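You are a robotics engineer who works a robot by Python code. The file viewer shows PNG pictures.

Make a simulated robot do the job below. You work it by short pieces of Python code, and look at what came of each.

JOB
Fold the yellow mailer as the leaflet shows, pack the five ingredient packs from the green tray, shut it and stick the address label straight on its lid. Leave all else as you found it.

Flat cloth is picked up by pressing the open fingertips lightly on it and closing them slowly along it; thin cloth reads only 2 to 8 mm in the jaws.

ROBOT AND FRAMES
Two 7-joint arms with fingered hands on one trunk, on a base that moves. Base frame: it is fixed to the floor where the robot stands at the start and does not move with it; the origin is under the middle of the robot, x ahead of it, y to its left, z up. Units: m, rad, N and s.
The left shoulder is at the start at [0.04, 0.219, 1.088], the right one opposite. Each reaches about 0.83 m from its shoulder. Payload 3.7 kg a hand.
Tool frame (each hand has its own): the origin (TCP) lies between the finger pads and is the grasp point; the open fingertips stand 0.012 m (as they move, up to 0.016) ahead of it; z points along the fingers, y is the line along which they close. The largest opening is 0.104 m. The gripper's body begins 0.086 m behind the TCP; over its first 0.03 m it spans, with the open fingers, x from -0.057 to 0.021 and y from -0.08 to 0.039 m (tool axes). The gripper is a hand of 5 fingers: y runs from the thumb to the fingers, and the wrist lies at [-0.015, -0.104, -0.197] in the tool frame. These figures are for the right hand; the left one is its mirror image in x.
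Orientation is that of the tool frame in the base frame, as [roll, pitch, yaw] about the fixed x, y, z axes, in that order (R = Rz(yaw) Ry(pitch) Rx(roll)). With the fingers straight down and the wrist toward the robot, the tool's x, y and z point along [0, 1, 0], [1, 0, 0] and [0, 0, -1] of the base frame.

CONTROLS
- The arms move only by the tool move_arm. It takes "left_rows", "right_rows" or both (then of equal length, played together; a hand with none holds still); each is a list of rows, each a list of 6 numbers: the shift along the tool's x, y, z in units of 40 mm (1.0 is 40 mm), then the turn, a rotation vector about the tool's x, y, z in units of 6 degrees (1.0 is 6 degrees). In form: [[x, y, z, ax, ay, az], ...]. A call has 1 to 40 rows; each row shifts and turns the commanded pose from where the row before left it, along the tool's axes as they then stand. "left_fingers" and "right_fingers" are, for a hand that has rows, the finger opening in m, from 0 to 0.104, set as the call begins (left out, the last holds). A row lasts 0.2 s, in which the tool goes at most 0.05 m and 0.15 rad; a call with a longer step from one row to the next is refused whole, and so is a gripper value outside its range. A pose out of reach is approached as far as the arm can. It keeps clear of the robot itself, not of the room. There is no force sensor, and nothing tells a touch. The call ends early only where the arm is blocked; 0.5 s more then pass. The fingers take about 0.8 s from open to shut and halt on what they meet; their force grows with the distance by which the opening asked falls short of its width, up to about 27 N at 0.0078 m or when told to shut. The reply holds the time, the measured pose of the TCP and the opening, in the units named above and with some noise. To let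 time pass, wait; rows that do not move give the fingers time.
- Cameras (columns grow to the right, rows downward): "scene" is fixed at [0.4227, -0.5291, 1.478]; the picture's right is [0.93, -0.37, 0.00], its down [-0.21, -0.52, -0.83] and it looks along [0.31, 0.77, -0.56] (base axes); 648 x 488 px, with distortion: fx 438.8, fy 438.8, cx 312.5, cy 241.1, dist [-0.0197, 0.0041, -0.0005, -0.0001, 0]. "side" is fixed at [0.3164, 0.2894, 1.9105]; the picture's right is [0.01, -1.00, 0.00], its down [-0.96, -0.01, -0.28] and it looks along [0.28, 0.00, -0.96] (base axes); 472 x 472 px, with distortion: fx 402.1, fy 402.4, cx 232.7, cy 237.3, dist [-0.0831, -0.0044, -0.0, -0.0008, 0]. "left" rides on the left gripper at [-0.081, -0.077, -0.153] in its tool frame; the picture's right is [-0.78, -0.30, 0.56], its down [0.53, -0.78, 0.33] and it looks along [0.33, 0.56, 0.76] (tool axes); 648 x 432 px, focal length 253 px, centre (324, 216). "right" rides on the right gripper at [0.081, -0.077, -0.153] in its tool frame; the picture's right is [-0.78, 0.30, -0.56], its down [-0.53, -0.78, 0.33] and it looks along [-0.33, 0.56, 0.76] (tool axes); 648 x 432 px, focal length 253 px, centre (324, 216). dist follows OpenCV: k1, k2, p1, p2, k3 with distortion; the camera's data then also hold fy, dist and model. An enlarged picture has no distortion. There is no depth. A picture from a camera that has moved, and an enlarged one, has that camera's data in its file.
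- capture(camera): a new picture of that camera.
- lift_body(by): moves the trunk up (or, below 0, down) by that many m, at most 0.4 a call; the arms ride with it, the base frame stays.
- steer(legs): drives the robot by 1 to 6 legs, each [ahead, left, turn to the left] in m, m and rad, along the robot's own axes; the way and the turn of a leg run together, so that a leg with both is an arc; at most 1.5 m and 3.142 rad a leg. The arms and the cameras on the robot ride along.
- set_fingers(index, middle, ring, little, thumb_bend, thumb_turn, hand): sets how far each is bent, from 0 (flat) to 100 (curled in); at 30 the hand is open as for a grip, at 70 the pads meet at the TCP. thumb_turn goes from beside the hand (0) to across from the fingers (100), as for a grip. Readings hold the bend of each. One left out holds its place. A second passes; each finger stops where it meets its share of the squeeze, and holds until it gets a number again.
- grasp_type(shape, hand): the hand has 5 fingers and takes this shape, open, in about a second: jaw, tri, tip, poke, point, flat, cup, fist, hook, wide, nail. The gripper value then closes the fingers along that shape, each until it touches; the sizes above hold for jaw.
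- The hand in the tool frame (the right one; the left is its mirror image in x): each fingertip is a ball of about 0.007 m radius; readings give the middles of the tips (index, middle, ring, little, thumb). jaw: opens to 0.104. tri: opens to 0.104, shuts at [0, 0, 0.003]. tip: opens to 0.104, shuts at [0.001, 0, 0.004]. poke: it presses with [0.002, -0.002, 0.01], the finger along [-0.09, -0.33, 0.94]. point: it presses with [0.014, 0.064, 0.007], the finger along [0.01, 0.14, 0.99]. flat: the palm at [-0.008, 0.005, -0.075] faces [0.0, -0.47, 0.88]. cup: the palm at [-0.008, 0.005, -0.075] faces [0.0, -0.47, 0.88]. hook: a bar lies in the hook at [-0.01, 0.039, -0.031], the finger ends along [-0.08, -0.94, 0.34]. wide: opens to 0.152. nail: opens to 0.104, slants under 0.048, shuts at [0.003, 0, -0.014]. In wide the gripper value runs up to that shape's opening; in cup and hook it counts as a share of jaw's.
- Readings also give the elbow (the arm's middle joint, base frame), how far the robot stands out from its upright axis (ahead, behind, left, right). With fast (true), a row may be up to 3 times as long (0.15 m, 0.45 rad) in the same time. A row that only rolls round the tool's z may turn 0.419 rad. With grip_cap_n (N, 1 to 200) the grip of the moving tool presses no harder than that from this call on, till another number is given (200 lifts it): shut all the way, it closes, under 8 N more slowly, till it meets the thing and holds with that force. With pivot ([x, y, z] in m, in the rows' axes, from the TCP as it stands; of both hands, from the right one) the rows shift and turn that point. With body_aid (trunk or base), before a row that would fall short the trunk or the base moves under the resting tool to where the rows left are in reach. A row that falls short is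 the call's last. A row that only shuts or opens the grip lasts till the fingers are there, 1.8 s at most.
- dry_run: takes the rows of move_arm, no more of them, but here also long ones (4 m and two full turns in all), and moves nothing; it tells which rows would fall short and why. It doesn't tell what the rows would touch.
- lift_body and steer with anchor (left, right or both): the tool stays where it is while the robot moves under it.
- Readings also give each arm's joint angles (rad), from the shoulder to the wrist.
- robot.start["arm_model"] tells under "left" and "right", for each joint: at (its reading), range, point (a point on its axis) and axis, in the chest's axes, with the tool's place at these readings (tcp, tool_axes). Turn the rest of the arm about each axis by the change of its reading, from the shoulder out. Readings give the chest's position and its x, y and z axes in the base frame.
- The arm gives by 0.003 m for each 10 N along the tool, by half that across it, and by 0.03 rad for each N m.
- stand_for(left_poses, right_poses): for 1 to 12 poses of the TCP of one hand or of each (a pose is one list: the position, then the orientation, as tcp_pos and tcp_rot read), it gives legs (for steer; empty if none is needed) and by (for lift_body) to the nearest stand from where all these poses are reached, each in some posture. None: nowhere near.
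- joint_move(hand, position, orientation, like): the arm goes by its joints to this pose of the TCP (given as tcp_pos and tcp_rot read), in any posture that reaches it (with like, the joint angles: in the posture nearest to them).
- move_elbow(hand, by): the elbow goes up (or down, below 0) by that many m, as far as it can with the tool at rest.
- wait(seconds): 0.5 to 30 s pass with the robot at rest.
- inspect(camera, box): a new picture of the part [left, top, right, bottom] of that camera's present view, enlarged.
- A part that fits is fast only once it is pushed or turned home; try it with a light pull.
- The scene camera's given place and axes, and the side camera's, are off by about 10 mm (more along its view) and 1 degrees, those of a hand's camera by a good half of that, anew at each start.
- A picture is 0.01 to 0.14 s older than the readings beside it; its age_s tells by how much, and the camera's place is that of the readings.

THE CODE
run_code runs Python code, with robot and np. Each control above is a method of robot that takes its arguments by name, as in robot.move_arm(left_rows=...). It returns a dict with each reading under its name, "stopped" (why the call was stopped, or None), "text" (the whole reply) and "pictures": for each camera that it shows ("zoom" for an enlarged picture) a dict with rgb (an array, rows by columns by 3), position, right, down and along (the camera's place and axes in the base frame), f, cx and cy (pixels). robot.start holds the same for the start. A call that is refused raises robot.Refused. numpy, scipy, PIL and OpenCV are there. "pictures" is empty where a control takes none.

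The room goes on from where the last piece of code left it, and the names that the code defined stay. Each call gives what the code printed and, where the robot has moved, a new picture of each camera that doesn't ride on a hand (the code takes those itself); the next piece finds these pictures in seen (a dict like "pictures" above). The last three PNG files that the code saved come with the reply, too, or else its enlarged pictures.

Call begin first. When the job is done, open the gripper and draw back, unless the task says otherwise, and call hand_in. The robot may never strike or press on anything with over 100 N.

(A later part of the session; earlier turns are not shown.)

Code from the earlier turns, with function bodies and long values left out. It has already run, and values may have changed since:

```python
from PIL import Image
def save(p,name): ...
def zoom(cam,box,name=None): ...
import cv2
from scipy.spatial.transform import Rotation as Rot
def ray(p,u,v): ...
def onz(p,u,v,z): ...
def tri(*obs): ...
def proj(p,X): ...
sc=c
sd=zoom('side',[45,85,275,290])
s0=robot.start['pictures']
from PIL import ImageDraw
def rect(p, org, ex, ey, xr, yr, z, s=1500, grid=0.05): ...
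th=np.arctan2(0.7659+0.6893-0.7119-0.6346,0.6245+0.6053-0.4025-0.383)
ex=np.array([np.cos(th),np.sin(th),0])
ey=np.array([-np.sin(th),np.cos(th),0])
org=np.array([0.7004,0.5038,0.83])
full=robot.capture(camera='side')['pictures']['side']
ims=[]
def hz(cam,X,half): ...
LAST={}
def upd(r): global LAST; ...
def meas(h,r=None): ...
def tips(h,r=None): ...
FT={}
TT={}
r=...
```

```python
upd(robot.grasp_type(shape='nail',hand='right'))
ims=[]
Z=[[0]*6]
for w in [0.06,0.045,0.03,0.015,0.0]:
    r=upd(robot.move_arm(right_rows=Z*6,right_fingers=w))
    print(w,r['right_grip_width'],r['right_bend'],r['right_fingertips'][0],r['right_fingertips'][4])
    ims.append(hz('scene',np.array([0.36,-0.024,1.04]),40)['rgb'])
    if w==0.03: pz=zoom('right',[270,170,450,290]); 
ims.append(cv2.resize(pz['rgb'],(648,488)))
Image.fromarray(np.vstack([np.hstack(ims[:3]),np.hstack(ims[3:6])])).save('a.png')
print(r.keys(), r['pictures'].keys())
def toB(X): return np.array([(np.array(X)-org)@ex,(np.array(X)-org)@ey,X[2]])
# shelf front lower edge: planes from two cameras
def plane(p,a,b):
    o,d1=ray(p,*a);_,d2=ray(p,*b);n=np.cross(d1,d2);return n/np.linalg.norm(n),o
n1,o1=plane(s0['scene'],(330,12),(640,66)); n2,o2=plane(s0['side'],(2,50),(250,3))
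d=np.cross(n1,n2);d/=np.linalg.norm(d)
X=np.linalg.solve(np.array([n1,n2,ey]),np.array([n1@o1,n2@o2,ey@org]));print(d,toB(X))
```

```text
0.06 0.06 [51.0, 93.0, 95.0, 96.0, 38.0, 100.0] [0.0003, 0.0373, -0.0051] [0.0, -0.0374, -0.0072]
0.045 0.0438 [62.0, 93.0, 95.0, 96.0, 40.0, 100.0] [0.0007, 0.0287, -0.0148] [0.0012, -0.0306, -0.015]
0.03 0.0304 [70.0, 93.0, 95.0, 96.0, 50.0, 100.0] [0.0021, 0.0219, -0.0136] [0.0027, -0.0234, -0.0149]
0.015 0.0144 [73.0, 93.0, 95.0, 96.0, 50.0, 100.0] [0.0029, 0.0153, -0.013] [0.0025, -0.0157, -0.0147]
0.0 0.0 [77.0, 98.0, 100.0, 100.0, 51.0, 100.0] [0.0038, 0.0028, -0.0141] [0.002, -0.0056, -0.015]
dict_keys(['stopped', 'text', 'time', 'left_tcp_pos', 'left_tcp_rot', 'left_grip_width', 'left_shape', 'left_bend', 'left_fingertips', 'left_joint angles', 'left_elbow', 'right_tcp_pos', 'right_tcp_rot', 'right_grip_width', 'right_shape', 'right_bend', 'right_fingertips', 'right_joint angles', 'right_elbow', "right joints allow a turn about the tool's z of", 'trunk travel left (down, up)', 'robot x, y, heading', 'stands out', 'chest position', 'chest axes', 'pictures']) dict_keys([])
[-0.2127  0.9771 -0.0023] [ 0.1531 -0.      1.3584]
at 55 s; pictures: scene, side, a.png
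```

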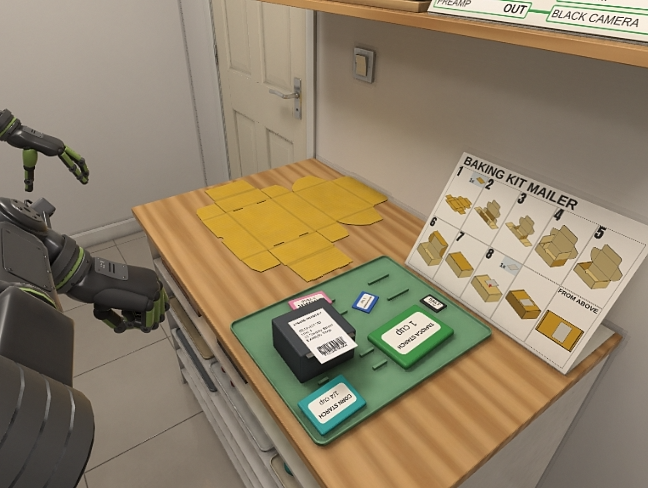

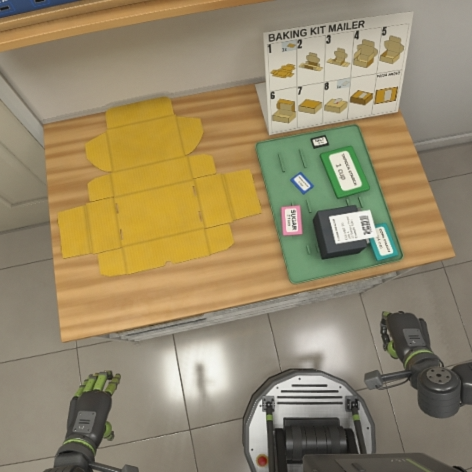

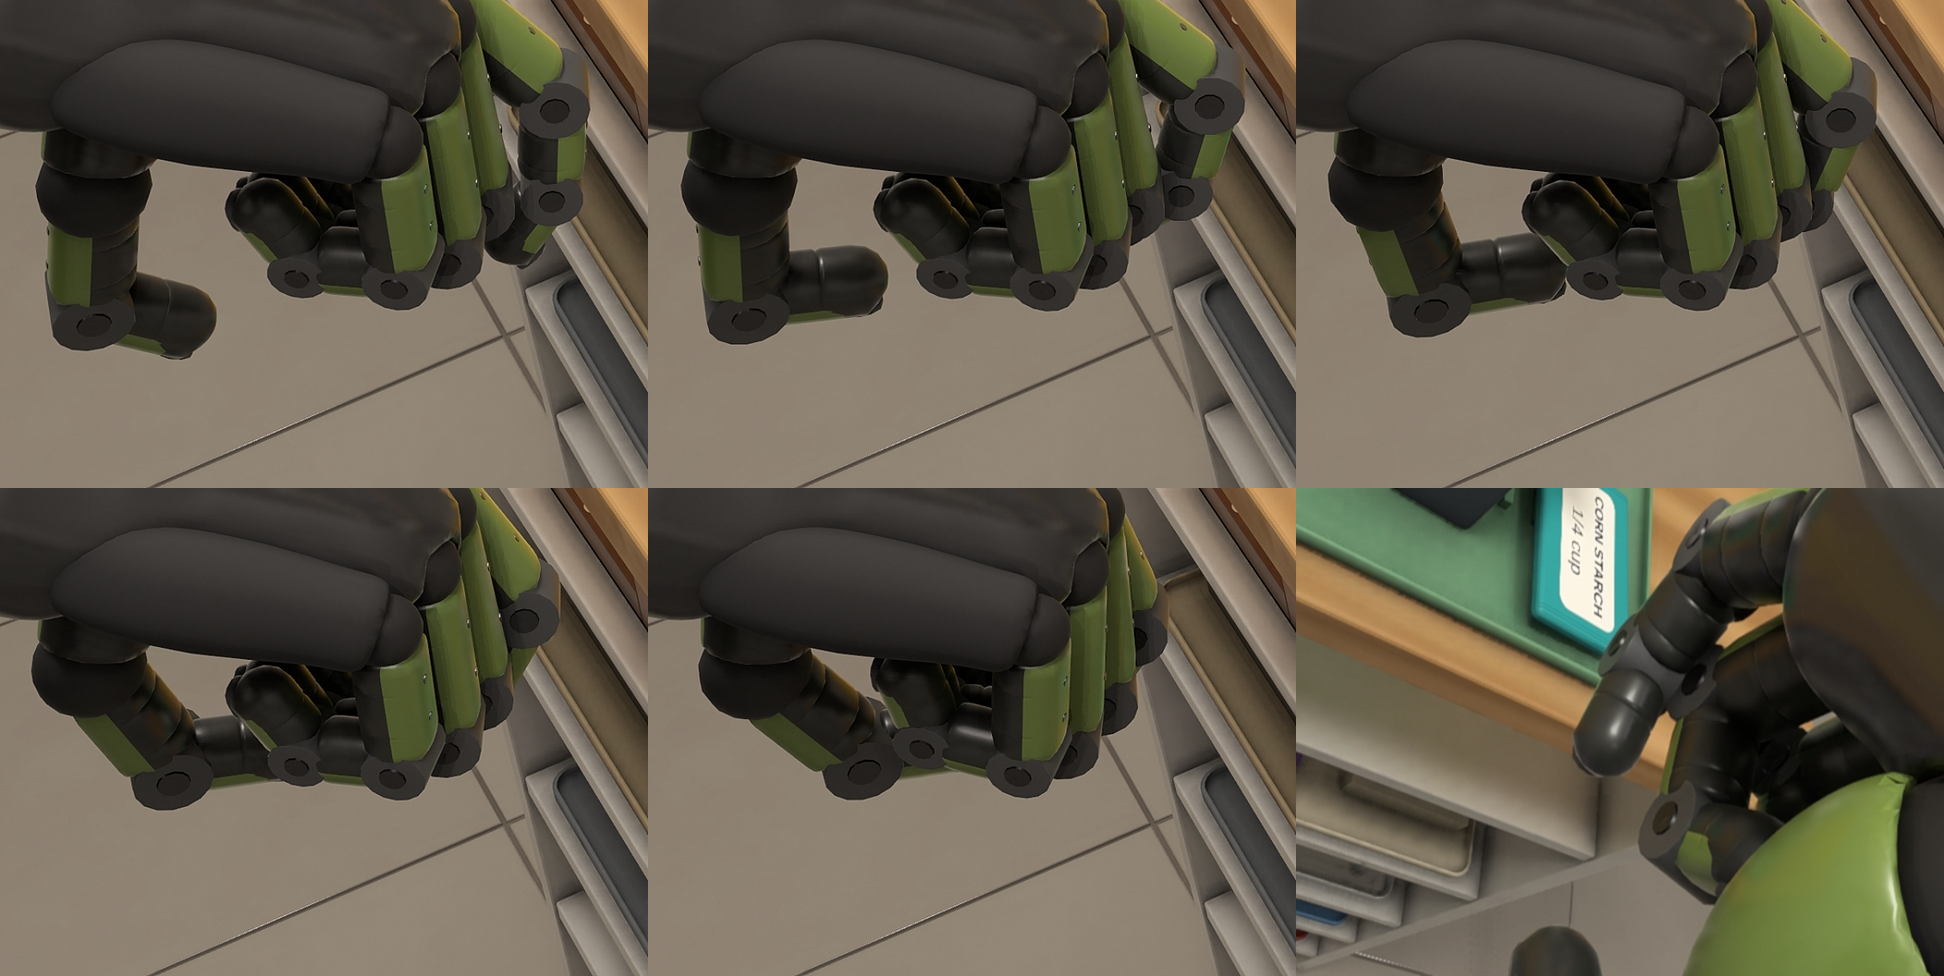

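```python
for uv in [(75,252),(140,232)]: print('left wall foot',toB(onz(s0['scene'],*uv,0.0)))
for uv in [(120,325),(400,268),(125,341),(360,296)]: print('cabinet foot?',toB(onz(s0['side'],*uv,0.0)))
for uv in [(300,369),(243,430),(375,440)]: print('base',onz(s0['side'],*uv,0.2))
print(toB(np.array([0,0,0.])))
upd(robot.grasp_type(shape='jaw',hand='right'))
pl=robot.capture(camera='left')['pictures']['left'];pr=robot.capture(camera='right')['pictures']['right']
save(zoom('scene',[100,190,400,488]),'a.png')
print(LAST['text'])
```

```text
left wall foot [-0.4423  1.5677  0.    ]
left wall foot [-0.0623  1.5638  0.    ]
cabinet foot? [-0.1825  0.3696  0.    ]
cabinet foot? [-0.2313 -1.0085  0.    ]
cabinet foot? [-0.2603  0.3589  0.    ]
cabinet foot? [-0.3143 -0.7707  0.    ]
base [0.2511 0.0136 0.2   ]
base [0.0161 0.2464 0.2   ]
base [-0.0276 -0.2809  0.2   ]
[-0.8001 -0.3229  0.    ]
time: 55.5
left_tcp_pos: [0.2034, 0.5479, 1.0205]
left_tcp_rot: [3.139, 0.002, 1.571]
left_grip_width: 0.1035
left_shape: jaw
left_bend: [30.0, 30.0, 30.0, 30.0, 30.0, 97.0]
left_fingertips: [[-0.0057, 0.0579, 0.0039], [0.0111, 0.0587, 0.0037], [0.0279, 0.0601, 0.0007], [0.0435, 0.0573, -0.0184], [0.0, -0.059, 0.0016]]
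left_joint angles: [1.55, 2.281, -1.107, 1.963, 1.932, -1.353, -0.257]
left_elbow: [-0.1524, 0.4725, 1.1018]
right_tcp_pos: [0.3587, -0.0247, 1.0259]
right_tcp_rot: [-3.139, 0.001, 1.571]
right_grip_width: 0.0959
right_shape: jaw
right_bend: [32.0, 33.0, 36.0, 42.0, 34.0, 98.0]
right_fingertips: [[0.0053, 0.0565, 0.0039], [-0.0114, 0.0539, 0.0049], [-0.0279, 0.0519, 0.002], [-0.0435, 0.0462, -0.0141], [-0.0003, -0.0549, 0.0021]]
right_joint angles: [2.105, 0.424, -1.543, 2.213, -1.665, 1.616, -1.358]
right_elbow: [0.2994, -0.3308, 1.2382]
trunk travel left (down, up): [-0.325, 0.146]
robot x, y, heading: [-0.0022, -0.004, -0.007]
stands out: [0.433, 0.388, 0.612, 0.386]
chest position: [-0.0002, 0.002, 1.0868]
chest axes: [[1.0, 0.0, 0.0004], [0.0, 1.0, -0.0018], [-0.0004, 0.0018, 1.0]]
at 56 s; pictures: scene, side, a.png
```

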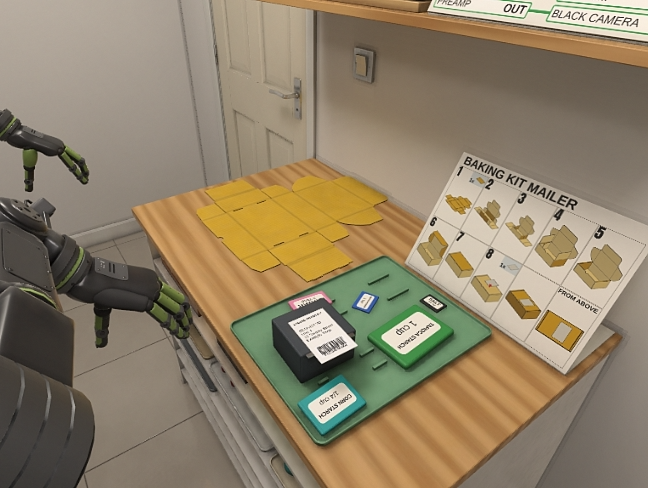

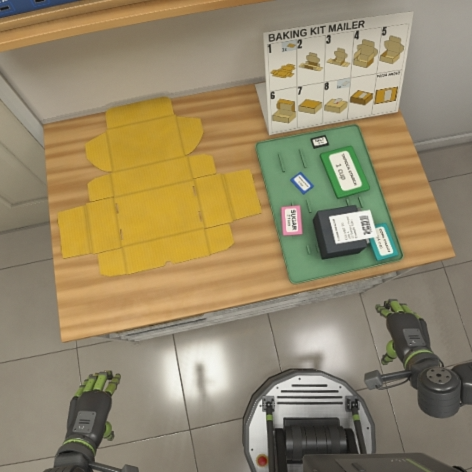

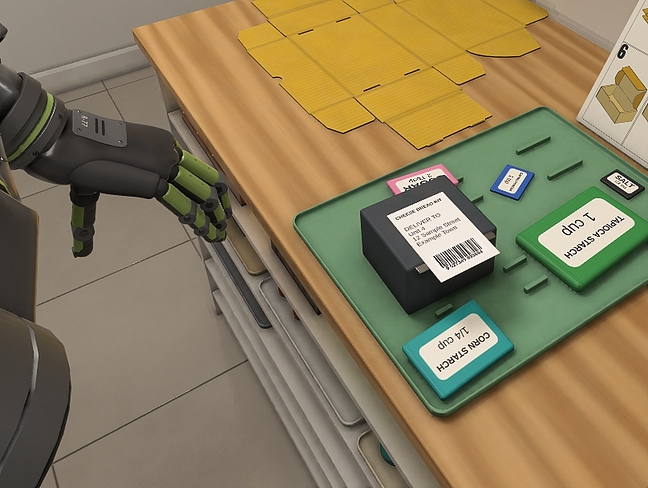

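```python
RB=np.stack([ex,ey,[0,0,1.]],1); OB=org.copy()
def W(p): return OB+np.asarray(p,float)@RB.T
def B(p): return (np.asarray(p,float)-OB)@RB
def drive_to(bx,by,hd=0.0,**kw):
    x,y,h=LAST['robot x, y, heading']
    t=W([bx,by,0]); dh=th+hd-h
    d=np.array([t[0]-x,t[1]-y]); c,s=np.cos(h),np.sin(h)
    legs=[]
    if abs(dh)>0.02:
        legs.append([0,0,float(dh)]); h+=dh; c,s=np.cos(h),np.sin(h)
    legs.append([float(c*d[0]+s*d[1]),float(-s*d[0]+c*d[1]),0.0])
    r=upd(robot.steer(legs=legs,**kw)); x,y,h=r['robot x, y, heading']; print('robot at',B([x,y,0])[:2],np.degrees(h-th)); return r
upd(robot.lift_body(by=0.08))
r=drive_to(-0.66,0.0)
print(r['text'])
```

```text
robot at [-0.6606  0.0032] 0.003361941449588933
time: 61.0
left_tcp_pos: [0.1257, 0.9345, 1.1007]
left_tcp_rot: [3.141, 0.004, 1.816]
left_grip_width: 0.1036
left_shape: jaw
left_bend: [30.0, 30.0, 30.0, 30.0, 30.0, 97.0]
left_fingertips: [[-0.0057, 0.0579, 0.0039], [0.0111, 0.0587, 0.0037], [0.0279, 0.0601, 0.0007], [0.0435, 0.0573, -0.0184], [0.0, -0.059, 0.0016]]
left_joint angles: [1.553, 2.279, -1.11, 1.962, 1.932, -1.353, -0.258]
left_elbow: [-0.2033, 0.7747, 1.1802]
right_tcp_pos: [0.4139, 0.4157, 1.1059]
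right_tcp_rot: [3.141, 0.004, 1.813]
right_grip_width: 0.098
right_shape: jaw
right_bend: [31.0, 30.0, 30.0, 33.0, 33.0, 97.0]
right_fingertips: [[0.0059, 0.0573, 0.0031], [-0.0113, 0.0583, 0.0039], [-0.0282, 0.0596, -0.0004], [-0.0428, 0.0533, -0.017], [0.0008, -0.0586, 0.0023]]
right_joint angles: [2.103, 0.424, -1.543, 2.213, -1.667, 1.618, -1.358]
right_elbow: [0.4278, 0.1006, 1.3186]
trunk travel left (down, up): [-0.405, 0.066]
robot x, y, heading: [0.058, 0.3499, 0.24]
stands out: [0.436, 0.341, 0.614, 0.385]
chest position: [0.0585, 0.3548, 1.1687]
chest axes: [[0.9707, 0.2402, -0.0002], [-0.2402, 0.9707, -0.0027], [-0.0004, 0.0027, 1.0]]
at 61 s; pictures: scene, side
```

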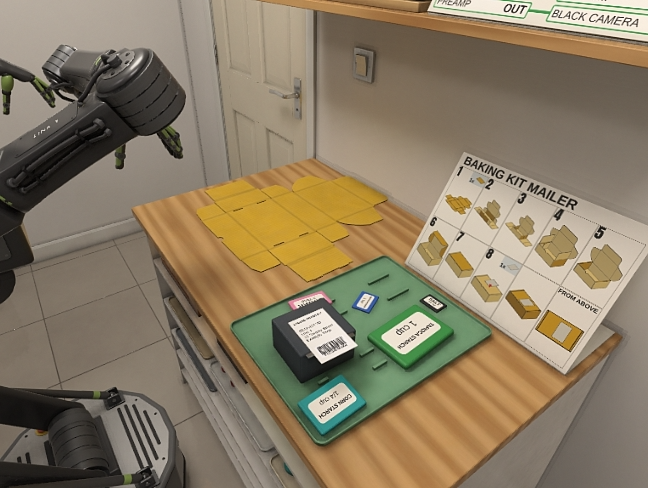

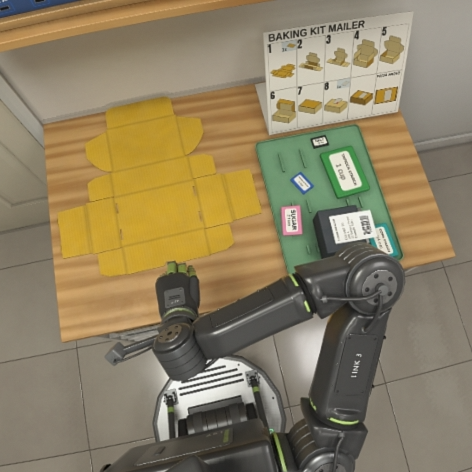

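```python
AM=robot.start['arm_model']
def rv(v): return Rot.from_rotvec(v).as_matrix()
def fk(h,q):
    m=AM[h]; R=np.eye(3); t=np.zeros(3); P=[];A=[]
    for i in range(7):
        a=np.array(m['axis'][i]);a=a/np.linalg.norm(a);p=np.array(m['point'][i])
        P.append(R@p+t);A.append(R@a)
        Ri=rv(a*(q[i]-m['at'][i])); t=R@(p-Ri@p)+t; R=R@Ri
    return R@np.array(m['tcp'])+t, R@np.array(m['tool_axes']).T, np.array(P), np.array(A)
def chest():
    return B(LAST['chest position']), RB.T@np.array(LAST['chest axes']).T
def fkB(h,q):
    c,C=chest();p,R,P,A=fk(h,q); return c+C@p,C@R,c+P@C.T,A@C.T
def mB(h,r=None):
    p,R=meas(h,r); return B(p),RB.T@R
def tipsB(h): return B(tips(h))
for h in ['left','right']:
    p,R,P,A=fkB(h,LAST[h+'_joint angles']); print(p,mB(h)[0],np.abs(R-mB(h)[1]).max()); print(P)
R0=np.array([[0,1,0],[1,0,0],[0,0,-1.]]).T
def O(yaw=0,pitch=0,roll=0): return Rot.from_euler('xyz',[roll,pitch,yaw],degrees=True).as_matrix()@R0
def ypr(R): return Rot.from_matrix(R@R0.T).as_euler('xyz',degrees=True)[::-1]
CMD={}
def sync(*hs):
    for h in hs or ('left','right'): CMD[h]=mB(h)
sync()
def seg(a,b,n):
    w=Rot.from_matrix(a[1].T@b[1]).as_rotvec()
    return [(a[0]+(b[0]-a[0])*k/n,a[1]@rv(w*k/n)) for k in range(1,n+1)]
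def plan(paths,step,rstep):
    cur={h:CMD[h] for h in paths}; out={h:[] for h in paths}
    N=max(len(v) for v in paths.values())
    for i in range(N):
        tg={h:(np.asarray(v[min(i,len(v)-1)][0],float),v[min(i,len(v)-1)][1]) for h,v in paths.items()}
        n=max(max(np.linalg.norm(tg[h][0]-cur[h][0])/step,Rot.from_matrix(cur[h][1].T@tg[h][1]).magnitude()/rstep) for h in paths)
        n=max(1,int(np.ceil(n-1e-6)))
        for h in paths: out[h]+=seg(cur[h],tg[h],n); cur[h]=tg[h]
    return out
def rows_of(start,poses):
    rows=[];a=start
    for b in poses:
        rows.append([float(x) for x in np.r_[a[1].T@(b[0]-a[0])/0.04,np.degrees(Rot.from_matrix(a[1].T@b[1]).as_rotvec())/6]]);a=b
    return rows
def norm_paths(left,right):
    paths={}
    for h,v in (('left',left),('right',right)):
        if v is not None: paths[h]=[v] if isinstance(v,tuple) else list(v)
    return paths
def show(*hs):
    for h in hs or ('left','right'):
        p,R=mB(h); print(h,'p',p,'ypr',ypr(R).round(1),'err mm',((p-CMD[h][0])*1000).round(1),'deg',np.degrees(Rot.from_matrix(R@CMD[h][1].T).as_rotvec()).round(1),'w',LAST[h+'_grip_width'],'q',np.round(LAST[h+'_joint angles'],2))
def go(left=None,right=None,step=0.03,rstep=0.12,lf=None,rf=None,quiet=False,**kw):
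    paths=norm_paths(left,right); out=plan(paths,step,rstep); n=len(next(iter(out.values())))
    for i in range(0,n,40):
        a={h+'_rows':rows_of(CMD[h],out[h][i:i+40]) for h in paths}
        if i==0:
            if lf is not None:a['left_fingers']=float(lf)
            if rf is not None:a['right_fingers']=float(rf)
        r=upd(robot.move_arm(**a,**kw))
        for h in paths: CMD[h]=out[h][i:i+40][-1]
        first=r['text'].split('\n')[0]
        if not first.startswith('time'): print('MSG:',r['text'].split('\ntime:')[0])
        if r['stopped']:
            show(*paths); sync(*paths); raise RuntimeError('stopped: '+str(r['stopped']))
    if not quiet: show(*paths)
    return r
def dry(left=None,right=None,step=0.1,rstep=0.4):
    paths=norm_paths(left,right); out=plan(paths,step,rstep)
    r=robot.dry_run(**{h+'_rows':rows_of(CMD[h],out[h]) for h in paths}); print(r['text']); return r
dry(left=([-0.2,0.2,0.2],O(-20,0)),right=([-0.2,-0.15,0.2],O(20,0)));
```

```text
[-0.4559  0.5542  0.2731] [-0.4559  0.5549  0.2707] 0.0031019281990456535
[[-0.6188  0.1565  0.3391]
 [-0.619   0.225   0.3391]
 [-0.6811  0.2971  0.3401]
 [-0.8121  0.4771  0.3513]
 [-0.7362  0.5192  0.3918]
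 [-0.5602  0.5693  0.4703]
 [-0.5272  0.5693  0.4264]]
[-0.299  -0.0197  0.277 ] [-0.2992 -0.0175  0.2759] 0.0020615183924232953
[[-0.618  -0.1447  0.3394]
 [-0.6178 -0.2132  0.3395]
 [-0.5429 -0.2522  0.3835]
 [-0.3615 -0.3247  0.4907]
 [-0.3636 -0.2289  0.4924]
 [-0.4036 -0.0348  0.4741]
 [-0.3705 -0.0346  0.4303]]
every row is in reach
left fingertips at the last pose, as now bent (base frame): [[0.515, 0.637, 1.027], [0.518, 0.654, 1.027], [0.521, 0.67, 1.031], [0.52, 0.685, 1.05], [0.4, 0.656, 1.029]]
right fingertips at the last pose, as now bent (base frame): [[0.586, 0.345, 1.026], [0.597, 0.332, 1.025], [0.608, 0.319, 1.029], [0.611, 0.303, 1.046], [0.493, 0.276, 1.027]]
at 63 s; pictures: scene, side
```

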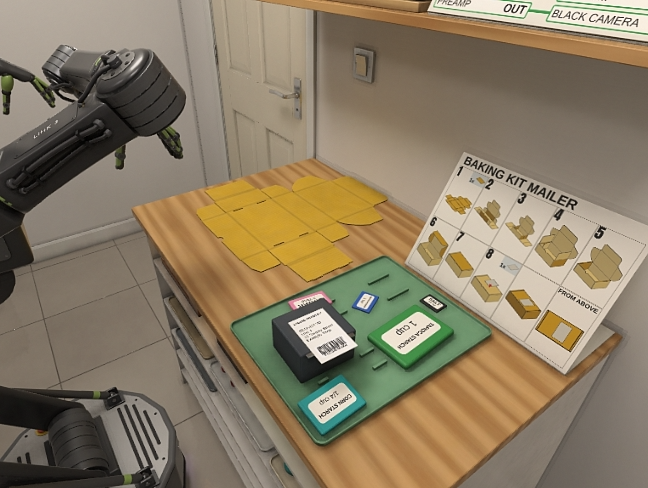

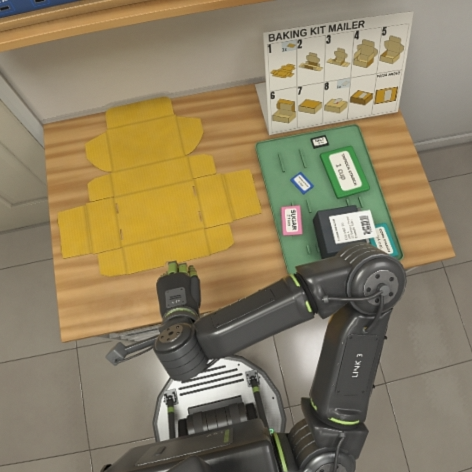

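```python
go(left=([-0.2,0.22,0.2],O(-20,0)),right=([-0.2,-0.2,0.22],O(20,0)))
def cap(c): return robot.capture(camera=c)['pictures'][c]
pl=cap('left');pr=cap('right'); save(pl,'a.png');save(pr,'b.png')
print(LAST['text'])
```

```text
left p [-0.1997  0.218   0.2009] ypr [-20.1   0.1   0.2] err mm [ 0.3 -2.   0.9] deg [ 0.2  0.  -0.1] w 0.1036 q [ 1.38  1.09 -1.12  2.12  1.25 -1.35  0.66]
right p [-0.1999 -0.203   0.2193] ypr [19.9  0.1  0.2] err mm [ 0.1 -3.  -0.7] deg [ 0.2  0.2 -0.1] w 0.098 q [ 1.86  1.11 -1.63  2.11 -1.76  1.18 -2.41]
time: 69.4
left_tcp_pos: [0.4546, 0.6681, 1.0309]
left_tcp_rot: [-3.14, -0.004, 1.46]
left_grip_width: 0.1036
left_shape: jaw
left_bend: [30.0, 30.0, 30.0, 30.0, 30.0, 97.0]
left_fingertips: [[-0.0057, 0.0579, 0.0039], [0.0111, 0.0587, 0.0037], [0.0279, 0.0601, 0.0007], [0.0435, 0.0573, -0.0184], [0.0, -0.059, 0.0016]]
left_joint angles: [1.379, 1.093, -1.115, 2.124, 1.25, -1.346, 0.656]
left_elbow: [0.1378, 0.8746, 1.1432]
right_tcp_pos: [0.5545, 0.2591, 1.0493]
right_tcp_rot: [-3.14, -0.004, 2.158]
right_grip_width: 0.098
right_shape: jaw
right_bend: [31.0, 30.0, 30.0, 33.0, 33.0, 97.0]
right_fingertips: [[0.0059, 0.0573, 0.0031], [-0.0113, 0.0583, 0.0039], [-0.0282, 0.0596, -0.0004], [-0.0428, 0.0533, -0.017], [0.0008, -0.0586, 0.0023]]
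right_joint angles: [1.864, 1.107, -1.627, 2.112, -1.765, 1.176, -2.41]
right_elbow: [0.3686, -0.0847, 1.2122]
left joints allow a turn about the tool's z of: [3.491, -2.618]
right joints allow a turn about the tool's z of: [5.76, -0.349]
trunk travel left (down, up): [-0.405, 0.066]
robot x, y, heading: [0.058, 0.3499, 0.24]
stands out: [0.537, 0.341, 0.565, 0.56]
chest position: [0.0624, 0.3521, 1.166]
chest axes: [[0.9707, 0.2401, -0.0016], [-0.2401, 0.9707, -0.0001], [0.0015, 0.0005, 1.0]]
at 70 s; pictures: scene, side, a.png, b.png
```

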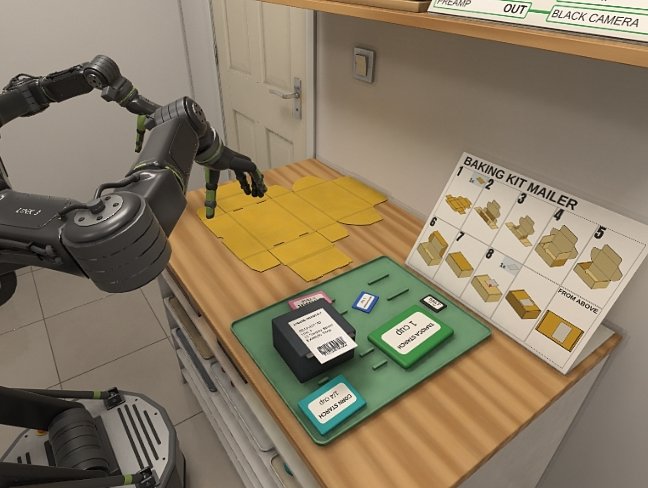

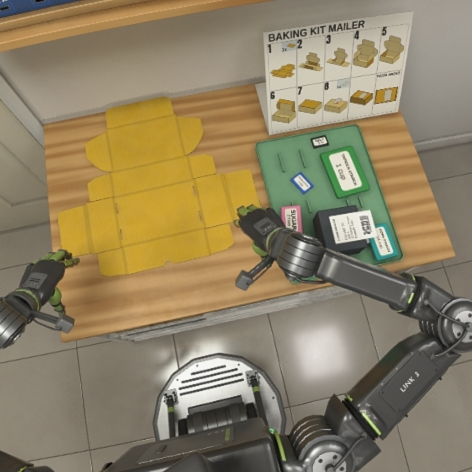

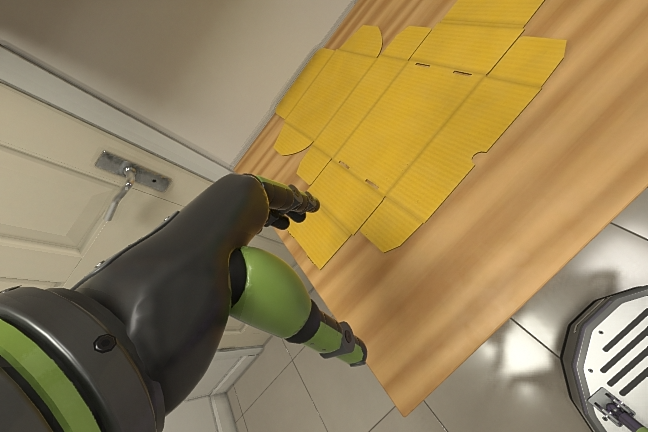

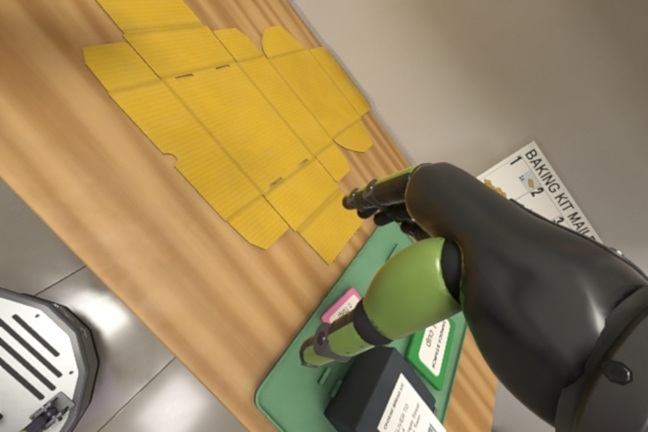

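```python
views=[]
def grab(h):
    upd(robot.wait(seconds=0.6)); p=cap(h); p=dict(p); p['cam']=h; p['tcp']=meas(h); views.append(p)
grab('left');grab('right')
poses=[([-0.05,0.12,0.12],-20,0,0),([0.0,0.1,0.16],-55,10,0),([-0.1,0.05,0.15],0,0,-0),([0.0,0.18,0.18],-20,25,0),([-0.05,0.1,0.10],-35,-10,15),([0.05,0.0,0.2],-60,0,0)]
go(right=([-0.22,-0.33,0.25],O(30,0)),quiet=True)
for p,y,pt,rl in poses:
    go(left=(p,O(y,pt,rl)));grab('left')
go(left=([-0.22,0.35,0.25],O(-30,0)),quiet=True)
for p,y,pt,rl in poses:
    go(right=([p[0],-p[1],p[2]],O(-y,pt,-rl)));grab('right')
go(right=([-0.22,-0.33,0.25],O(30,0)),quiet=True)
ims=[cv2.resize(v['rgb'],(432,288)) for v in views[2:]]
Image.fromarray(np.vstack([np.hstack(ims[i:i+3]) for i in range(0,12,3)])).save('a.png')
```

```text
left p [-0.051   0.1184  0.1205] ypr [-20.1   0.2   0.3] err mm [-1.  -1.6  0.5] deg [ 0.4  0.1 -0.1] w 0.1036 q [ 1.32  0.56 -1.26  1.48  1.01 -1.17  0.56]
left p [0.0004 0.0968 0.1608] ypr [-55.2  10.2   0.1] err mm [ 0.4 -3.2  0.8] deg [ 0.2  0.1 -0.2] w 0.1036 q [ 1.52  0.16 -1.17  0.6   1.46 -1.35 -0.57]
left p [-0.1006  0.0486  0.1531] ypr [ 0.2 -0.3  0.2] err mm [-0.6 -1.4  3.1] deg [ 0.2 -0.3  0.2] w 0.1036 q [ 1.43  0.4  -1.36  1.67  0.84 -1.51  1.2 ]
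left p [-0.0025  0.1755  0.1818] ypr [-19.8  24.7   0.1] err mm [-2.5 -4.5  1.8] deg [-0.  -0.3  0.2] w 0.1036 q [ 1.66  0.03 -1.32  0.17  1.38 -1.49 -0.21]
left p [-0.0514  0.0969  0.0997] ypr [-34.7 -10.4  15.4] err mm [-1.4 -3.1 -0.3] deg [ 0.1 -0.5  0.4] w 0.1036 q [ 1.27  0.6  -1.35  1.66  0.7  -1.01  0.52]
left p [0.0362 0.0088 0.1879] ypr [-56.4  -1.    2.8] err mm [-13.8   8.8 -12.1] deg [ 0.6 -2.9  3.7] w 0.1036 q [ 1.61 -0.11 -1.13  0.2   1.56 -1.16 -0.77]
right p [-0.0403 -0.1049  0.1146] ypr [18.3  0.2 -0.1] err mm [ 9.7 15.1 -5.4] deg [-0.2  0.2 -1.7] w 0.098 q [ 1.58  0.56 -1.65  1.44 -1.96  0.96 -2.44]
right p [-0.018  -0.0973  0.1335] ypr [33.8  4.4 -0.7] err mm [-18.    2.7 -26.5] deg [  3.4  -4.5 -21.1] w 0.098 q [ 1.58  0.45 -1.58  1.16 -1.65  1.   -3.  ]
right p [-0.0925 -0.0148  0.1201] ypr [-21.   -3.5   4.1] err mm [  7.5  35.2 -29.9] deg [  3.4  -4.2 -20.9] w 0.098 q [ 1.63  0.26 -1.73  1.59 -2.23  1.47 -1.34]
right p [-0.0481 -0.1748  0.1482] ypr [ 0.2 20.3  3. ] err mm [-48.1   5.2 -31.8] deg [  3.6  -4.2 -20.9] w 0.098 q [ 1.64  0.52 -1.59  1.13 -1.66  1.34 -2.5 ]
right p [-0.06   -0.0773  0.069 ] ypr [ 13.7 -15.5 -13.7] err mm [-10.   22.7 -31. ] deg [  3.4  -4.5 -21. ] w 0.098 q [ 1.5   0.48 -1.82  1.7  -2.67  1.14 -1.82]
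right p [ 0.0388 -0.0358  0.1603] ypr [34.2 -6.7 -3.8] err mm [-11.2 -35.8 -39.7] deg [  2.4  -7.4 -26. ] w 0.098 q [ 1.63  0.28 -1.66  0.96 -1.65  0.79 -3.  ]
at 118 s; pictures: scene, side, a.png
```

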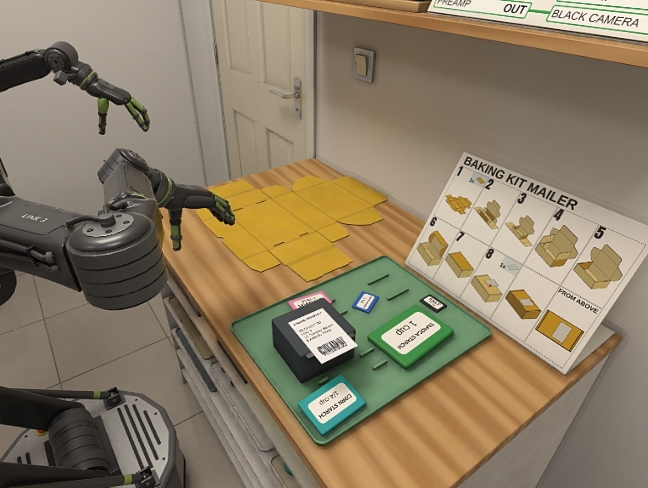

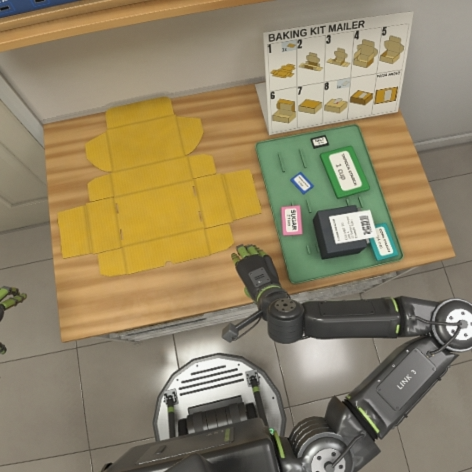

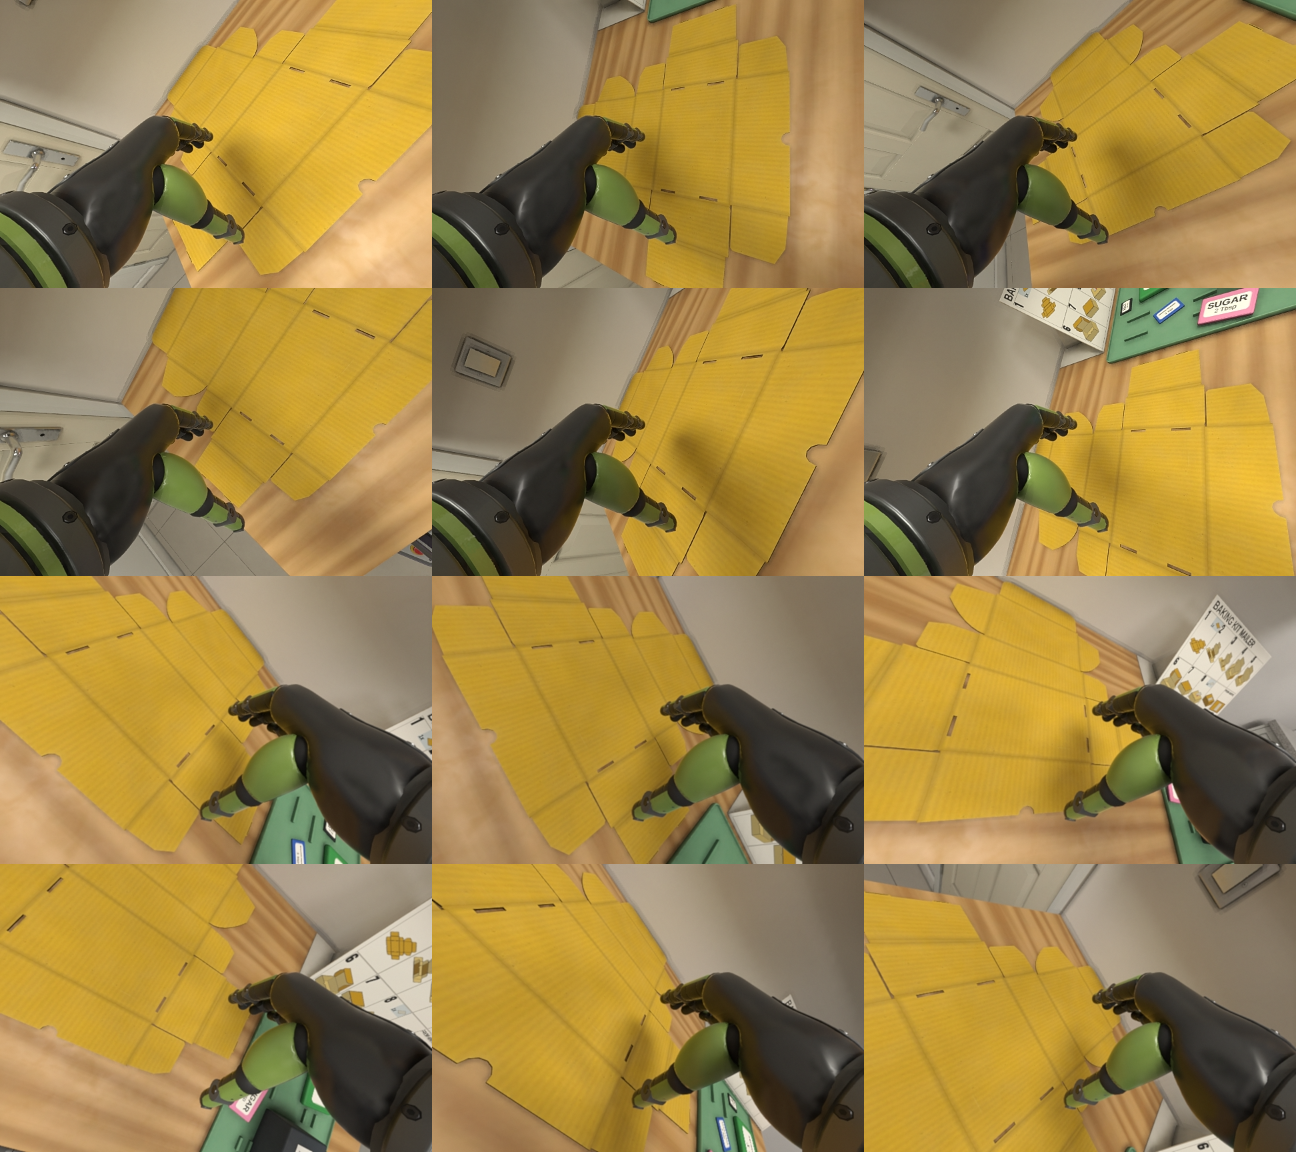

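```python
print(LAST['text'][-900:])
sync(); show()
r=dry(right=([0.2,-0.1,0.2],O(70,0)))
print(r.keys())
```

```text
1]
right_tcp_pos: [0.4872, 0.2727, 0.9871]
right_tcp_rot: [3.008, 0.01, 2.0]
right_grip_width: 0.098
right_shape: jaw
right_bend: [31.0, 30.0, 30.0, 34.0, 33.0, 97.0]
right_fingertips: [[0.0059, 0.0573, 0.0031], [-0.0113, 0.0583, 0.0039], [-0.0275, 0.0592, -0.0002], [-0.0428, 0.0533, -0.017], [0.0008, -0.0586, 0.0023]]
right_joint angles: [1.765, 1.138, -1.77, 2.51, -2.3, 1.246, -1.81]
right_elbow: [0.362, -0.0885, 1.1919]
right hand out of reach, approached as far as the arm can: row 12 (row 12: joint 4 at its end (1 is at the shoulder); short by 0.013 m and 0.017 rad)
right joints allow a turn about the tool's z of: [0.0, -0.698]
trunk travel left (down, up): [-0.405, 0.066]
robot x, y, heading: [0.058, 0.3499, 0.24]
stands out: [0.479, 0.342, 0.602, 0.562]
chest position: [0.0602, 0.3524, 1.1663]
chest axes: [[0.9707, 0.2402, -0.0011], [-0.2402, 0.9707, -0.0007], [0.0009, 0.001, 1.0]]
left p [-0.2589  0.3417  0.2264] ypr [-26.4  -2.3   1.5] err mm [0. 0. 0.] deg [0. 0. 0.] w 0.1036 q [ 1.4   1.57 -1.09  2.15  1.63 -1.15  0.13]
right p [-0.262  -0.1738  0.1571] ypr [10.9 -7.7 -0.6] err mm [0. 0. 0.] deg [0. 0. 0.] w 0.098 q [ 1.76  1.14 -1.77  2.51 -2.3   1.25 -1.81]
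right hand would fall short: row 3, 4, 5 (row 3: joint 7 at its end (1 is at the shoulder); short by 0.068 m and 0.157 rad; no clear posture reaches the last pose from here; it does with the base 0.3 m ahead and 0.0 to the left; with body_aid the robot looks for a place from which the rows are in reach)
right fingertips at the last pose, as now bent (base frame): [[0.918, 0.511, 1.028], [0.935, 0.511, 1.027], [0.952, 0.509, 1.031], [0.966, 0.503, 1.048], [0.911, 0.395, 1.029]]
dict_keys(['stopped', 'text', 'right hand would fall short', 'right fingertips at the last pose, as now bent (base frame)', 'pictures'])
at 121 s; pictures: scene, side
```

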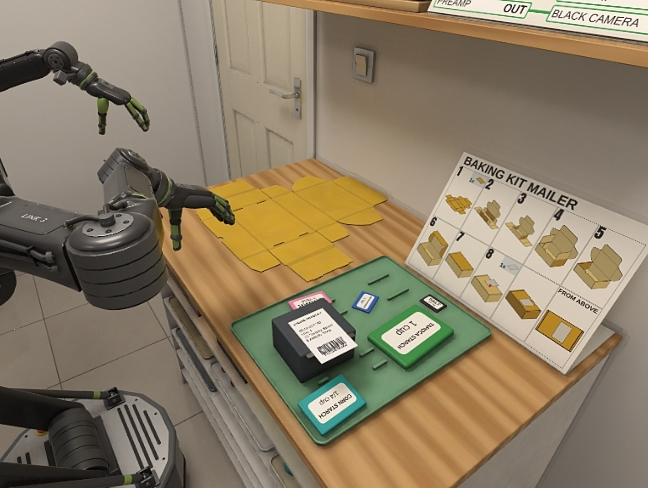

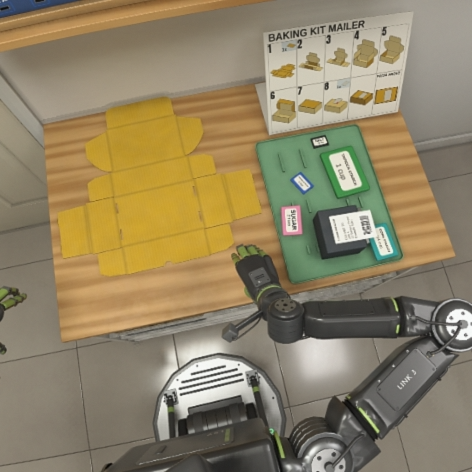

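```python
class Short(Exception): pass
def go(left=None,right=None,step=0.03,rstep=0.12,lf=None,rf=None,quiet=False,check=True,**kw):
    paths=norm_paths(left,right); out=plan(paths,step,rstep); n=len(next(iter(out.values())))
    if check:
        k=int(np.ceil(n/40)); idx=list(range(k-1,n,k))
        if idx[-1]!=n-1: idx=idx[:39]+[n-1]
        r=robot.dry_run(**{h+'_rows':rows_of(CMD[h],[out[h][i] for i in idx]) for h in paths})
        bad=[k+': '+str(v) for k,v in r.items() if 'short' in k]
        if bad or 'every row is in reach' not in r['text']: raise Short('NOT MOVED (%d rows) '%len(idx)+' | '.join(bad)+('' if bad else r['text']))
    for i in range(0,n,40):
        a={h+'_rows':rows_of(CMD[h],out[h][i:i+40]) for h in paths}
        if i==0:
            if lf is not None:a['left_fingers']=float(lf)
            if rf is not None:a['right_fingers']=float(rf)
        r=upd(robot.move_arm(**a,**kw))
        for h in paths: CMD[h]=out[h][i:i+40][-1]
        known=('time','left_','right_','trunk travel','robot x','stands out','chest ','stopped','text','pictures','left joints allow','right joints allow')
        ex_=[k+': '+str(v) for k,v in r.items() if not k.startswith(known)]
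        if ex_: print('MSG:',ex_)
        if r['stopped'] or any('out of reach' in e for e in ex_):
            show(*paths); sync(*paths); raise Short('stopped: '+str(r['stopped'])+str(ex_))
    if not quiet: show(*paths)
    return r
def jmove(h,p,R,like=None):
    kw={} if like is None else {'like':[float(x) for x in like]}
    r=upd(robot.joint_move(hand=h,position=[float(x) for x in W(p)],orientation=[float(x) for x in Rot.from_matrix(RB@R).as_euler('xyz')],**kw))
    CMD[h]=(np.array(p,float),R); show(h); return r
go(right=([-0.2,-0.2,0.35],O(10,0)))
jmove('right',[-0.2,-0.22,0.35],O(20,0),like=[1.6,1.1,-1.15,2.1,1.25,-1.35,0.66])
```

```text
right p [-0.1988 -0.201   0.3499] ypr [10.2 -0.3 -0.2] err mm [ 1.2 -1.  -0.1] deg [-0.1 -0.3  0.2] w 0.098 q [ 2.13  0.97 -1.54  1.94 -1.57  1.47 -2.32]
right p [-0.2    -0.2203  0.3506] ypr [20.3  0.  -0.2] err mm [ 0.  -0.3  0.6] deg [-0.2 -0.   0.3] w 0.098 q [ 1.74  0.99 -1.05  1.89  1.52 -1.62  0.56]
at 130 s; pictures: scene, side
```

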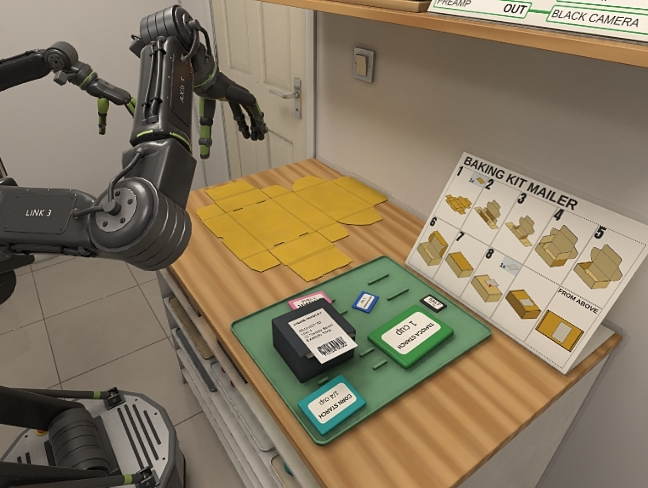

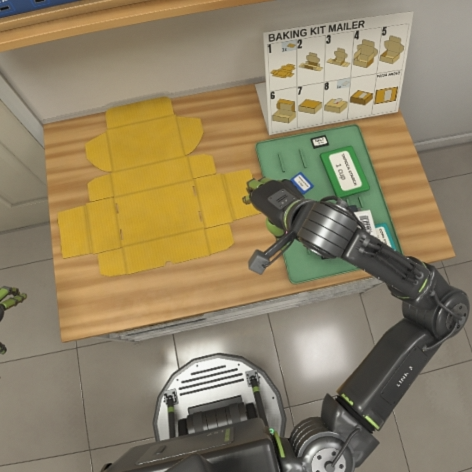

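```python
from scipy.optimize import least_squares
def patch(p,c,half,z,s=1000):
    n=int(half*s); a=np.arange(n,-n-1,-1)/s
    Y,X=np.meshgrid(a+c[1],a+c[0])
    P=W(np.stack([X,Y,np.full_like(X,z)],-1)).reshape(-1,3)
    uv=proj(p,P).reshape(*X.shape,2).astype(np.float32)
    H,Wd=p['rgb'].shape[:2]
    ok=(uv[...,0]>1)&(uv[...,0]<Wd-2)&(uv[...,1]>1)&(uv[...,1]<H-2)&(((P-p['position'])@p['along']).reshape(X.shape)>0)
    im=cv2.remap(p['rgb'],uv[...,0],uv[...,1],cv2.INTER_LINEAR).astype(np.float32)
    return im,ok
def feat(im):
    g=(im[...,0]+im[...,1])/2-1.0*im[...,2]
    return cv2.GaussianBlur(g,(0,0),0.8)
F=[(x,y*sg) for sg in (1,-1) for x,y in [(0.041,0.114),(-0.040,0.114),(-0.145,0.18),(-0.078,0.19),(-0.07,0.287),(0.072,0.287),(0.078,0.19),(0.145,0.18),(0.158,0.113),(0.272,0.18),(0.3,0.108),(-0.078,0.125),(0.078,0.125)]]+[(-0.15,0)]
F=np.array(F)
scz=dict(sc);scz['cam']='scene';sdz=dict(sd);sdz['cam']='side'
allv=views+[scz,sdz]
CAL={c:np.zeros(6) for c in ('left','right','scene','side')}
def corr(p,cam=None,cal=None):
    cam=cam or p['cam']; x=(cal or CAL)[cam]
    Rc=np.stack([p['right'],p['down'],p['along']],1)
    q=dict(p); q['position']=np.array(p['position'])+Rc@x[:3]; Rn=Rc@rv(x[3:])
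    q['right'],q['down'],q['along']=Rn.T; return q
def match(pts,z,srch):
    obs=[]
    ref=corr(sdz)
    for vi,v in enumerate(allv):
        q=corr(v)
        for fi,c in enumerate(pts):
            T,_=patch(ref,c,0.02,z); I,ok=patch(q,c,0.02+srch,z)
            m=cv2.matchTemplate(feat(I),feat(T),cv2.TM_CCOEFF_NORMED)
            _,mx,_,(j,i)=cv2.minMaxLoc(m)
            if mx<0.75 or not(0<i<m.shape[0]-1 and 0<j<m.shape[1]-1) or not ok[i:i+41,j:j+41].all(): continue
            if I[i:i+41,j:j+41,0].min()<25 and (I[i:i+41,j:j+41,0]<80).mean()>0.06: continue
            di=0.5*(m[i-1,j]-m[i+1,j])/(m[i-1,j]-2*m[i,j]+m[i+1,j]);dj=0.5*(m[i,j-1]-m[i,j+1])/(m[i,j-1]-2*m[i,j]+m[i,j+1])
            n=m.shape[0]//2
            X=W([c[0]-(i+di-n)/1000,c[1]-(j+dj-n)/1000,z]); obs.append((vi,fi,*proj(q,X)[0]))
    return np.array(obs)
pts=F.copy(); zt=0.001
cams=list(CAL)
for it,srch in enumerate([0.02,0.01,0.006]):
    obs=match(pts,zt,srch)
    def unpack(x): return {c:x[6*i:6*i+6] for i,c in enumerate(cams)},x[24],x[25:].reshape(-1,2)
    def res(x):
        cal,z,P=unpack(x); out=[]
        for vi,v in enumerate(allv):
            o=obs[obs[:,0]==vi]
            if len(o)==0: continue
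            X=W(np.c_[P[o[:,1].astype(int)],np.full(len(o),z)]); q=corr(v,cal=cal)
            d=np.linalg.norm(X-q['position'],axis=1)[:,None]
            out.append(((proj(q,X)-o[:,2:])*d/q['f']*1000).ravel())
        for c in cams:
            k=1.0 if c in('left','right') else 0.55
            out.append(cal[c]/np.r_[[0.005]*3,[0.008]*3]*k)
        out.append((P-F).ravel()/0.05)
        return np.concatenate(out)
    x0=np.r_[np.concatenate([CAL[c] for c in cams]),zt,pts.ravel()]
    s_=least_squares(res,x0,loss='soft_l1',x_scale=0.001)
    CAL,zt,pts=unpack(s_.x); print(len(obs),np.bincount(obs[:,0].astype(int)),'rms',np.sqrt(np.mean(s_.fun[:2*len(obs)]**2)),np.median(np.abs(s_.fun[:2*len(obs)])),'z',zt)
for c in cams: print(c,CAL[c][:3]*1000,np.degrees(CAL[c][3:]))
print((pts-F)*1000)
```

```text
235 [13 23  7  7 11 14  9  8 15 17 17 14 14 13 26 27] rms 1.9810405088782699 0.35961271649576965 z -0.00837773591176628
288 [24 24 17 19 16 15 17 14 15 18 16 14 14 13 25 27] rms 1.1112359781414254 0.40922867048924727 z -0.00748445068509605
285 [23 24 15 19 16 15 17 14 15 18 16 14 14 13 25 27] rms 0.8538753588933148 0.400062728468305 z -0.007447859870428964
left [-0.0079 -3.8976 -3.3067] [-0.383  -0.0159 -0.1003]
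right [-7.582  -1.6244  2.3783] [-0.3143 -0.6245  0.2597]
scene [-1.2739  1.7965 -3.7214] [ 0.0827 -0.0008  0.0766]
side [-10.2804   0.6965   4.6763] [ 0.0856 -0.1821 -0.3876]
[[ 4.6299 14.5143]
 [ 4.5871 14.864 ]
 [ 4.3453 13.4664]
 [ 4.4    14.5054]
 [ 3.3892 14.7969]
 [ 4.9036 15.4589]
 [ 4.097  16.2362]
 [ 4.8739 16.721 ]
 [ 5.4522 16.4141]
 [ 6.2412 16.4823]
 [ 5.8933 18.0776]
 [ 4.7225 15.4479]
 [ 5.1039 15.4556]
 [ 6.8687 14.2501]
 [ 6.1591 13.555 ]
 [ 6.5961 13.0122]
 [ 6.9252 13.0364]
 [ 7.8172 12.4838]
 [ 3.7226 10.2726]
 [ 7.4452 14.1129]
 [ 8.6951 14.2572]
 [ 7.6991 15.8408]
 [ 9.2857 15.8046]
 [ 8.1432 16.1799]
 [ 6.0139 13.5512]
 [ 7.626  14.1601]
 [ 5.2189 13.3814]]
at 130 s; pictures: none, as the robot has not moved
```

```python
OB=W([0.006,0.0146,-0.0104]); print(OB); sync()
def cap(c):
    p=dict(robot.capture(camera=c)['pictures'][c]);p['cam']=c;return corr(p)
def zoom(cam,box,name=None):
    r=robot.inspect(camera=cam, box=[int(round(b)) for b in box]); p=dict(r['pictures']['zoom']);p['cam']=cam
    if name: save(p,name)
    return corr(p)
FIX={c:corr(dict(robot.start['pictures'][c]),c) for c in ('scene','side')}
def look(cam,X,half,name=None):
    # enlarged picture round the point X (table frame); half = half height in m
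    p=FIX[cam] if cam in FIX else cap(cam)
    u,v=proj(p,W(X))[0]; H,Wd=p['rgb'].shape[:2]
    hh=min(half*p['f']/abs((W(X)-p['position'])@p['along']),H/2); hw=hh*Wd/H
    u=np.clip(u,hw,Wd-hw);v=np.clip(v,hh,H-hh)
    return zoom(cam,[u-hw,v-hh,u+hw,v+hh],name)
def tile(ps,name='a.png',cols=2,h=488):
    ims=[p['rgb'] if isinstance(p,dict) else p for p in ps]
    ims=[cv2.resize(i,(int(round(i.shape[1]*h/i.shape[0])),h),interpolation=cv2.INTER_CUBIC) for i in ims]
    rows=[np.hstack(ims[i:i+cols]) for i in range(0,len(ims),cols)]; w=max(r.shape[1] for r in rows)
    save(np.vstack([np.pad(r,((0,0),(0,w-r.shape[1]),(0,0))) for r in rows]),name)
drive_to(-0.625,0.0); sync()
go(right=([-0.2,-0.17,0.1],O(25,0)))
upd(robot.grasp_type(shape='poke',hand='right'));upd(robot.wait(seconds=1.5))
print(LAST['right_fingertips'])
go(right=([-0.22,-0.17,0.03],O(25,0)))
for z in [0.02,0.016,0.014,0.012,0.010,0.008,0.006]:
    go(right=([-0.22,-0.17,z],O(25,0)),quiet=True); print(z,mB('right')[0],tipsB('right')[0],LAST['right_fingertips'][0])
go(right=([-0.22,-0.17,0.05],O(25,0)))
```

```text
[0.7028 0.5194 0.8196]
robot at [-0.6213 -0.0044] 0.11795350047575368
right p [-0.2001 -0.1702  0.0986] ypr [25.1 -0.1  0.1] err mm [-0.1 -0.2 -1.4] deg [ 0.1 -0.1  0.1] w 0.098 q [ 1.16  1.08 -1.31  2.26  0.91 -1.13  0.81]
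[[0.0021, 0.0009, 0.0026], [-0.0088, -0.0047, -0.0476], [-0.025, -0.0067, -0.0544], [-0.0371, -0.0091, -0.0615], [0.0065, -0.0031, -0.0411]]
right p [-0.222  -0.1701  0.0289] ypr [24.9 -0.1  0.1] err mm [-2.  -0.1 -1.1] deg [ 0.1 -0.1 -0.1] w 0.0003 q [ 0.98  1.08 -1.38  2.25  0.66 -1.02  0.89]
0.02 [-0.2215 -0.1709  0.0205] [-0.2216 -0.1686  0.0179] [0.0021, 0.0009, 0.0026]
0.016 [-0.2214 -0.1706  0.0164] [-0.2215 -0.1683  0.0138] [0.0021, 0.0009, 0.0026]
0.014 [-0.2212 -0.1709  0.0146] [-0.2213 -0.1686  0.012 ] [0.0021, 0.0009, 0.0026]
0.012 [-0.222  -0.1701  0.0118] [-0.2221 -0.1678  0.0092] [0.0021, 0.0009, 0.0026]
0.01 [-0.2213 -0.1714  0.0122] [-0.2214 -0.1691  0.0096] [0.0021, 0.0009, 0.0026]
0.008 [-0.2187 -0.1699  0.0115] [-0.2204 -0.1685  0.0086] [0.002, -0.001, 0.0029]
0.006 [-0.2187 -0.1698  0.0115] [-0.2204 -0.1684  0.0086] [0.002, -0.001, 0.0029]
right p [-0.2228 -0.1706  0.0509] ypr [24.9 -0.2 -0.1] err mm [-2.8 -0.6  0.9] deg [-0.  -0.2 -0.1] w 0.0003 q [ 1.04  1.1  -1.38  2.29  0.72 -1.06  0.89]
at 146 s; pictures: scene, side
```

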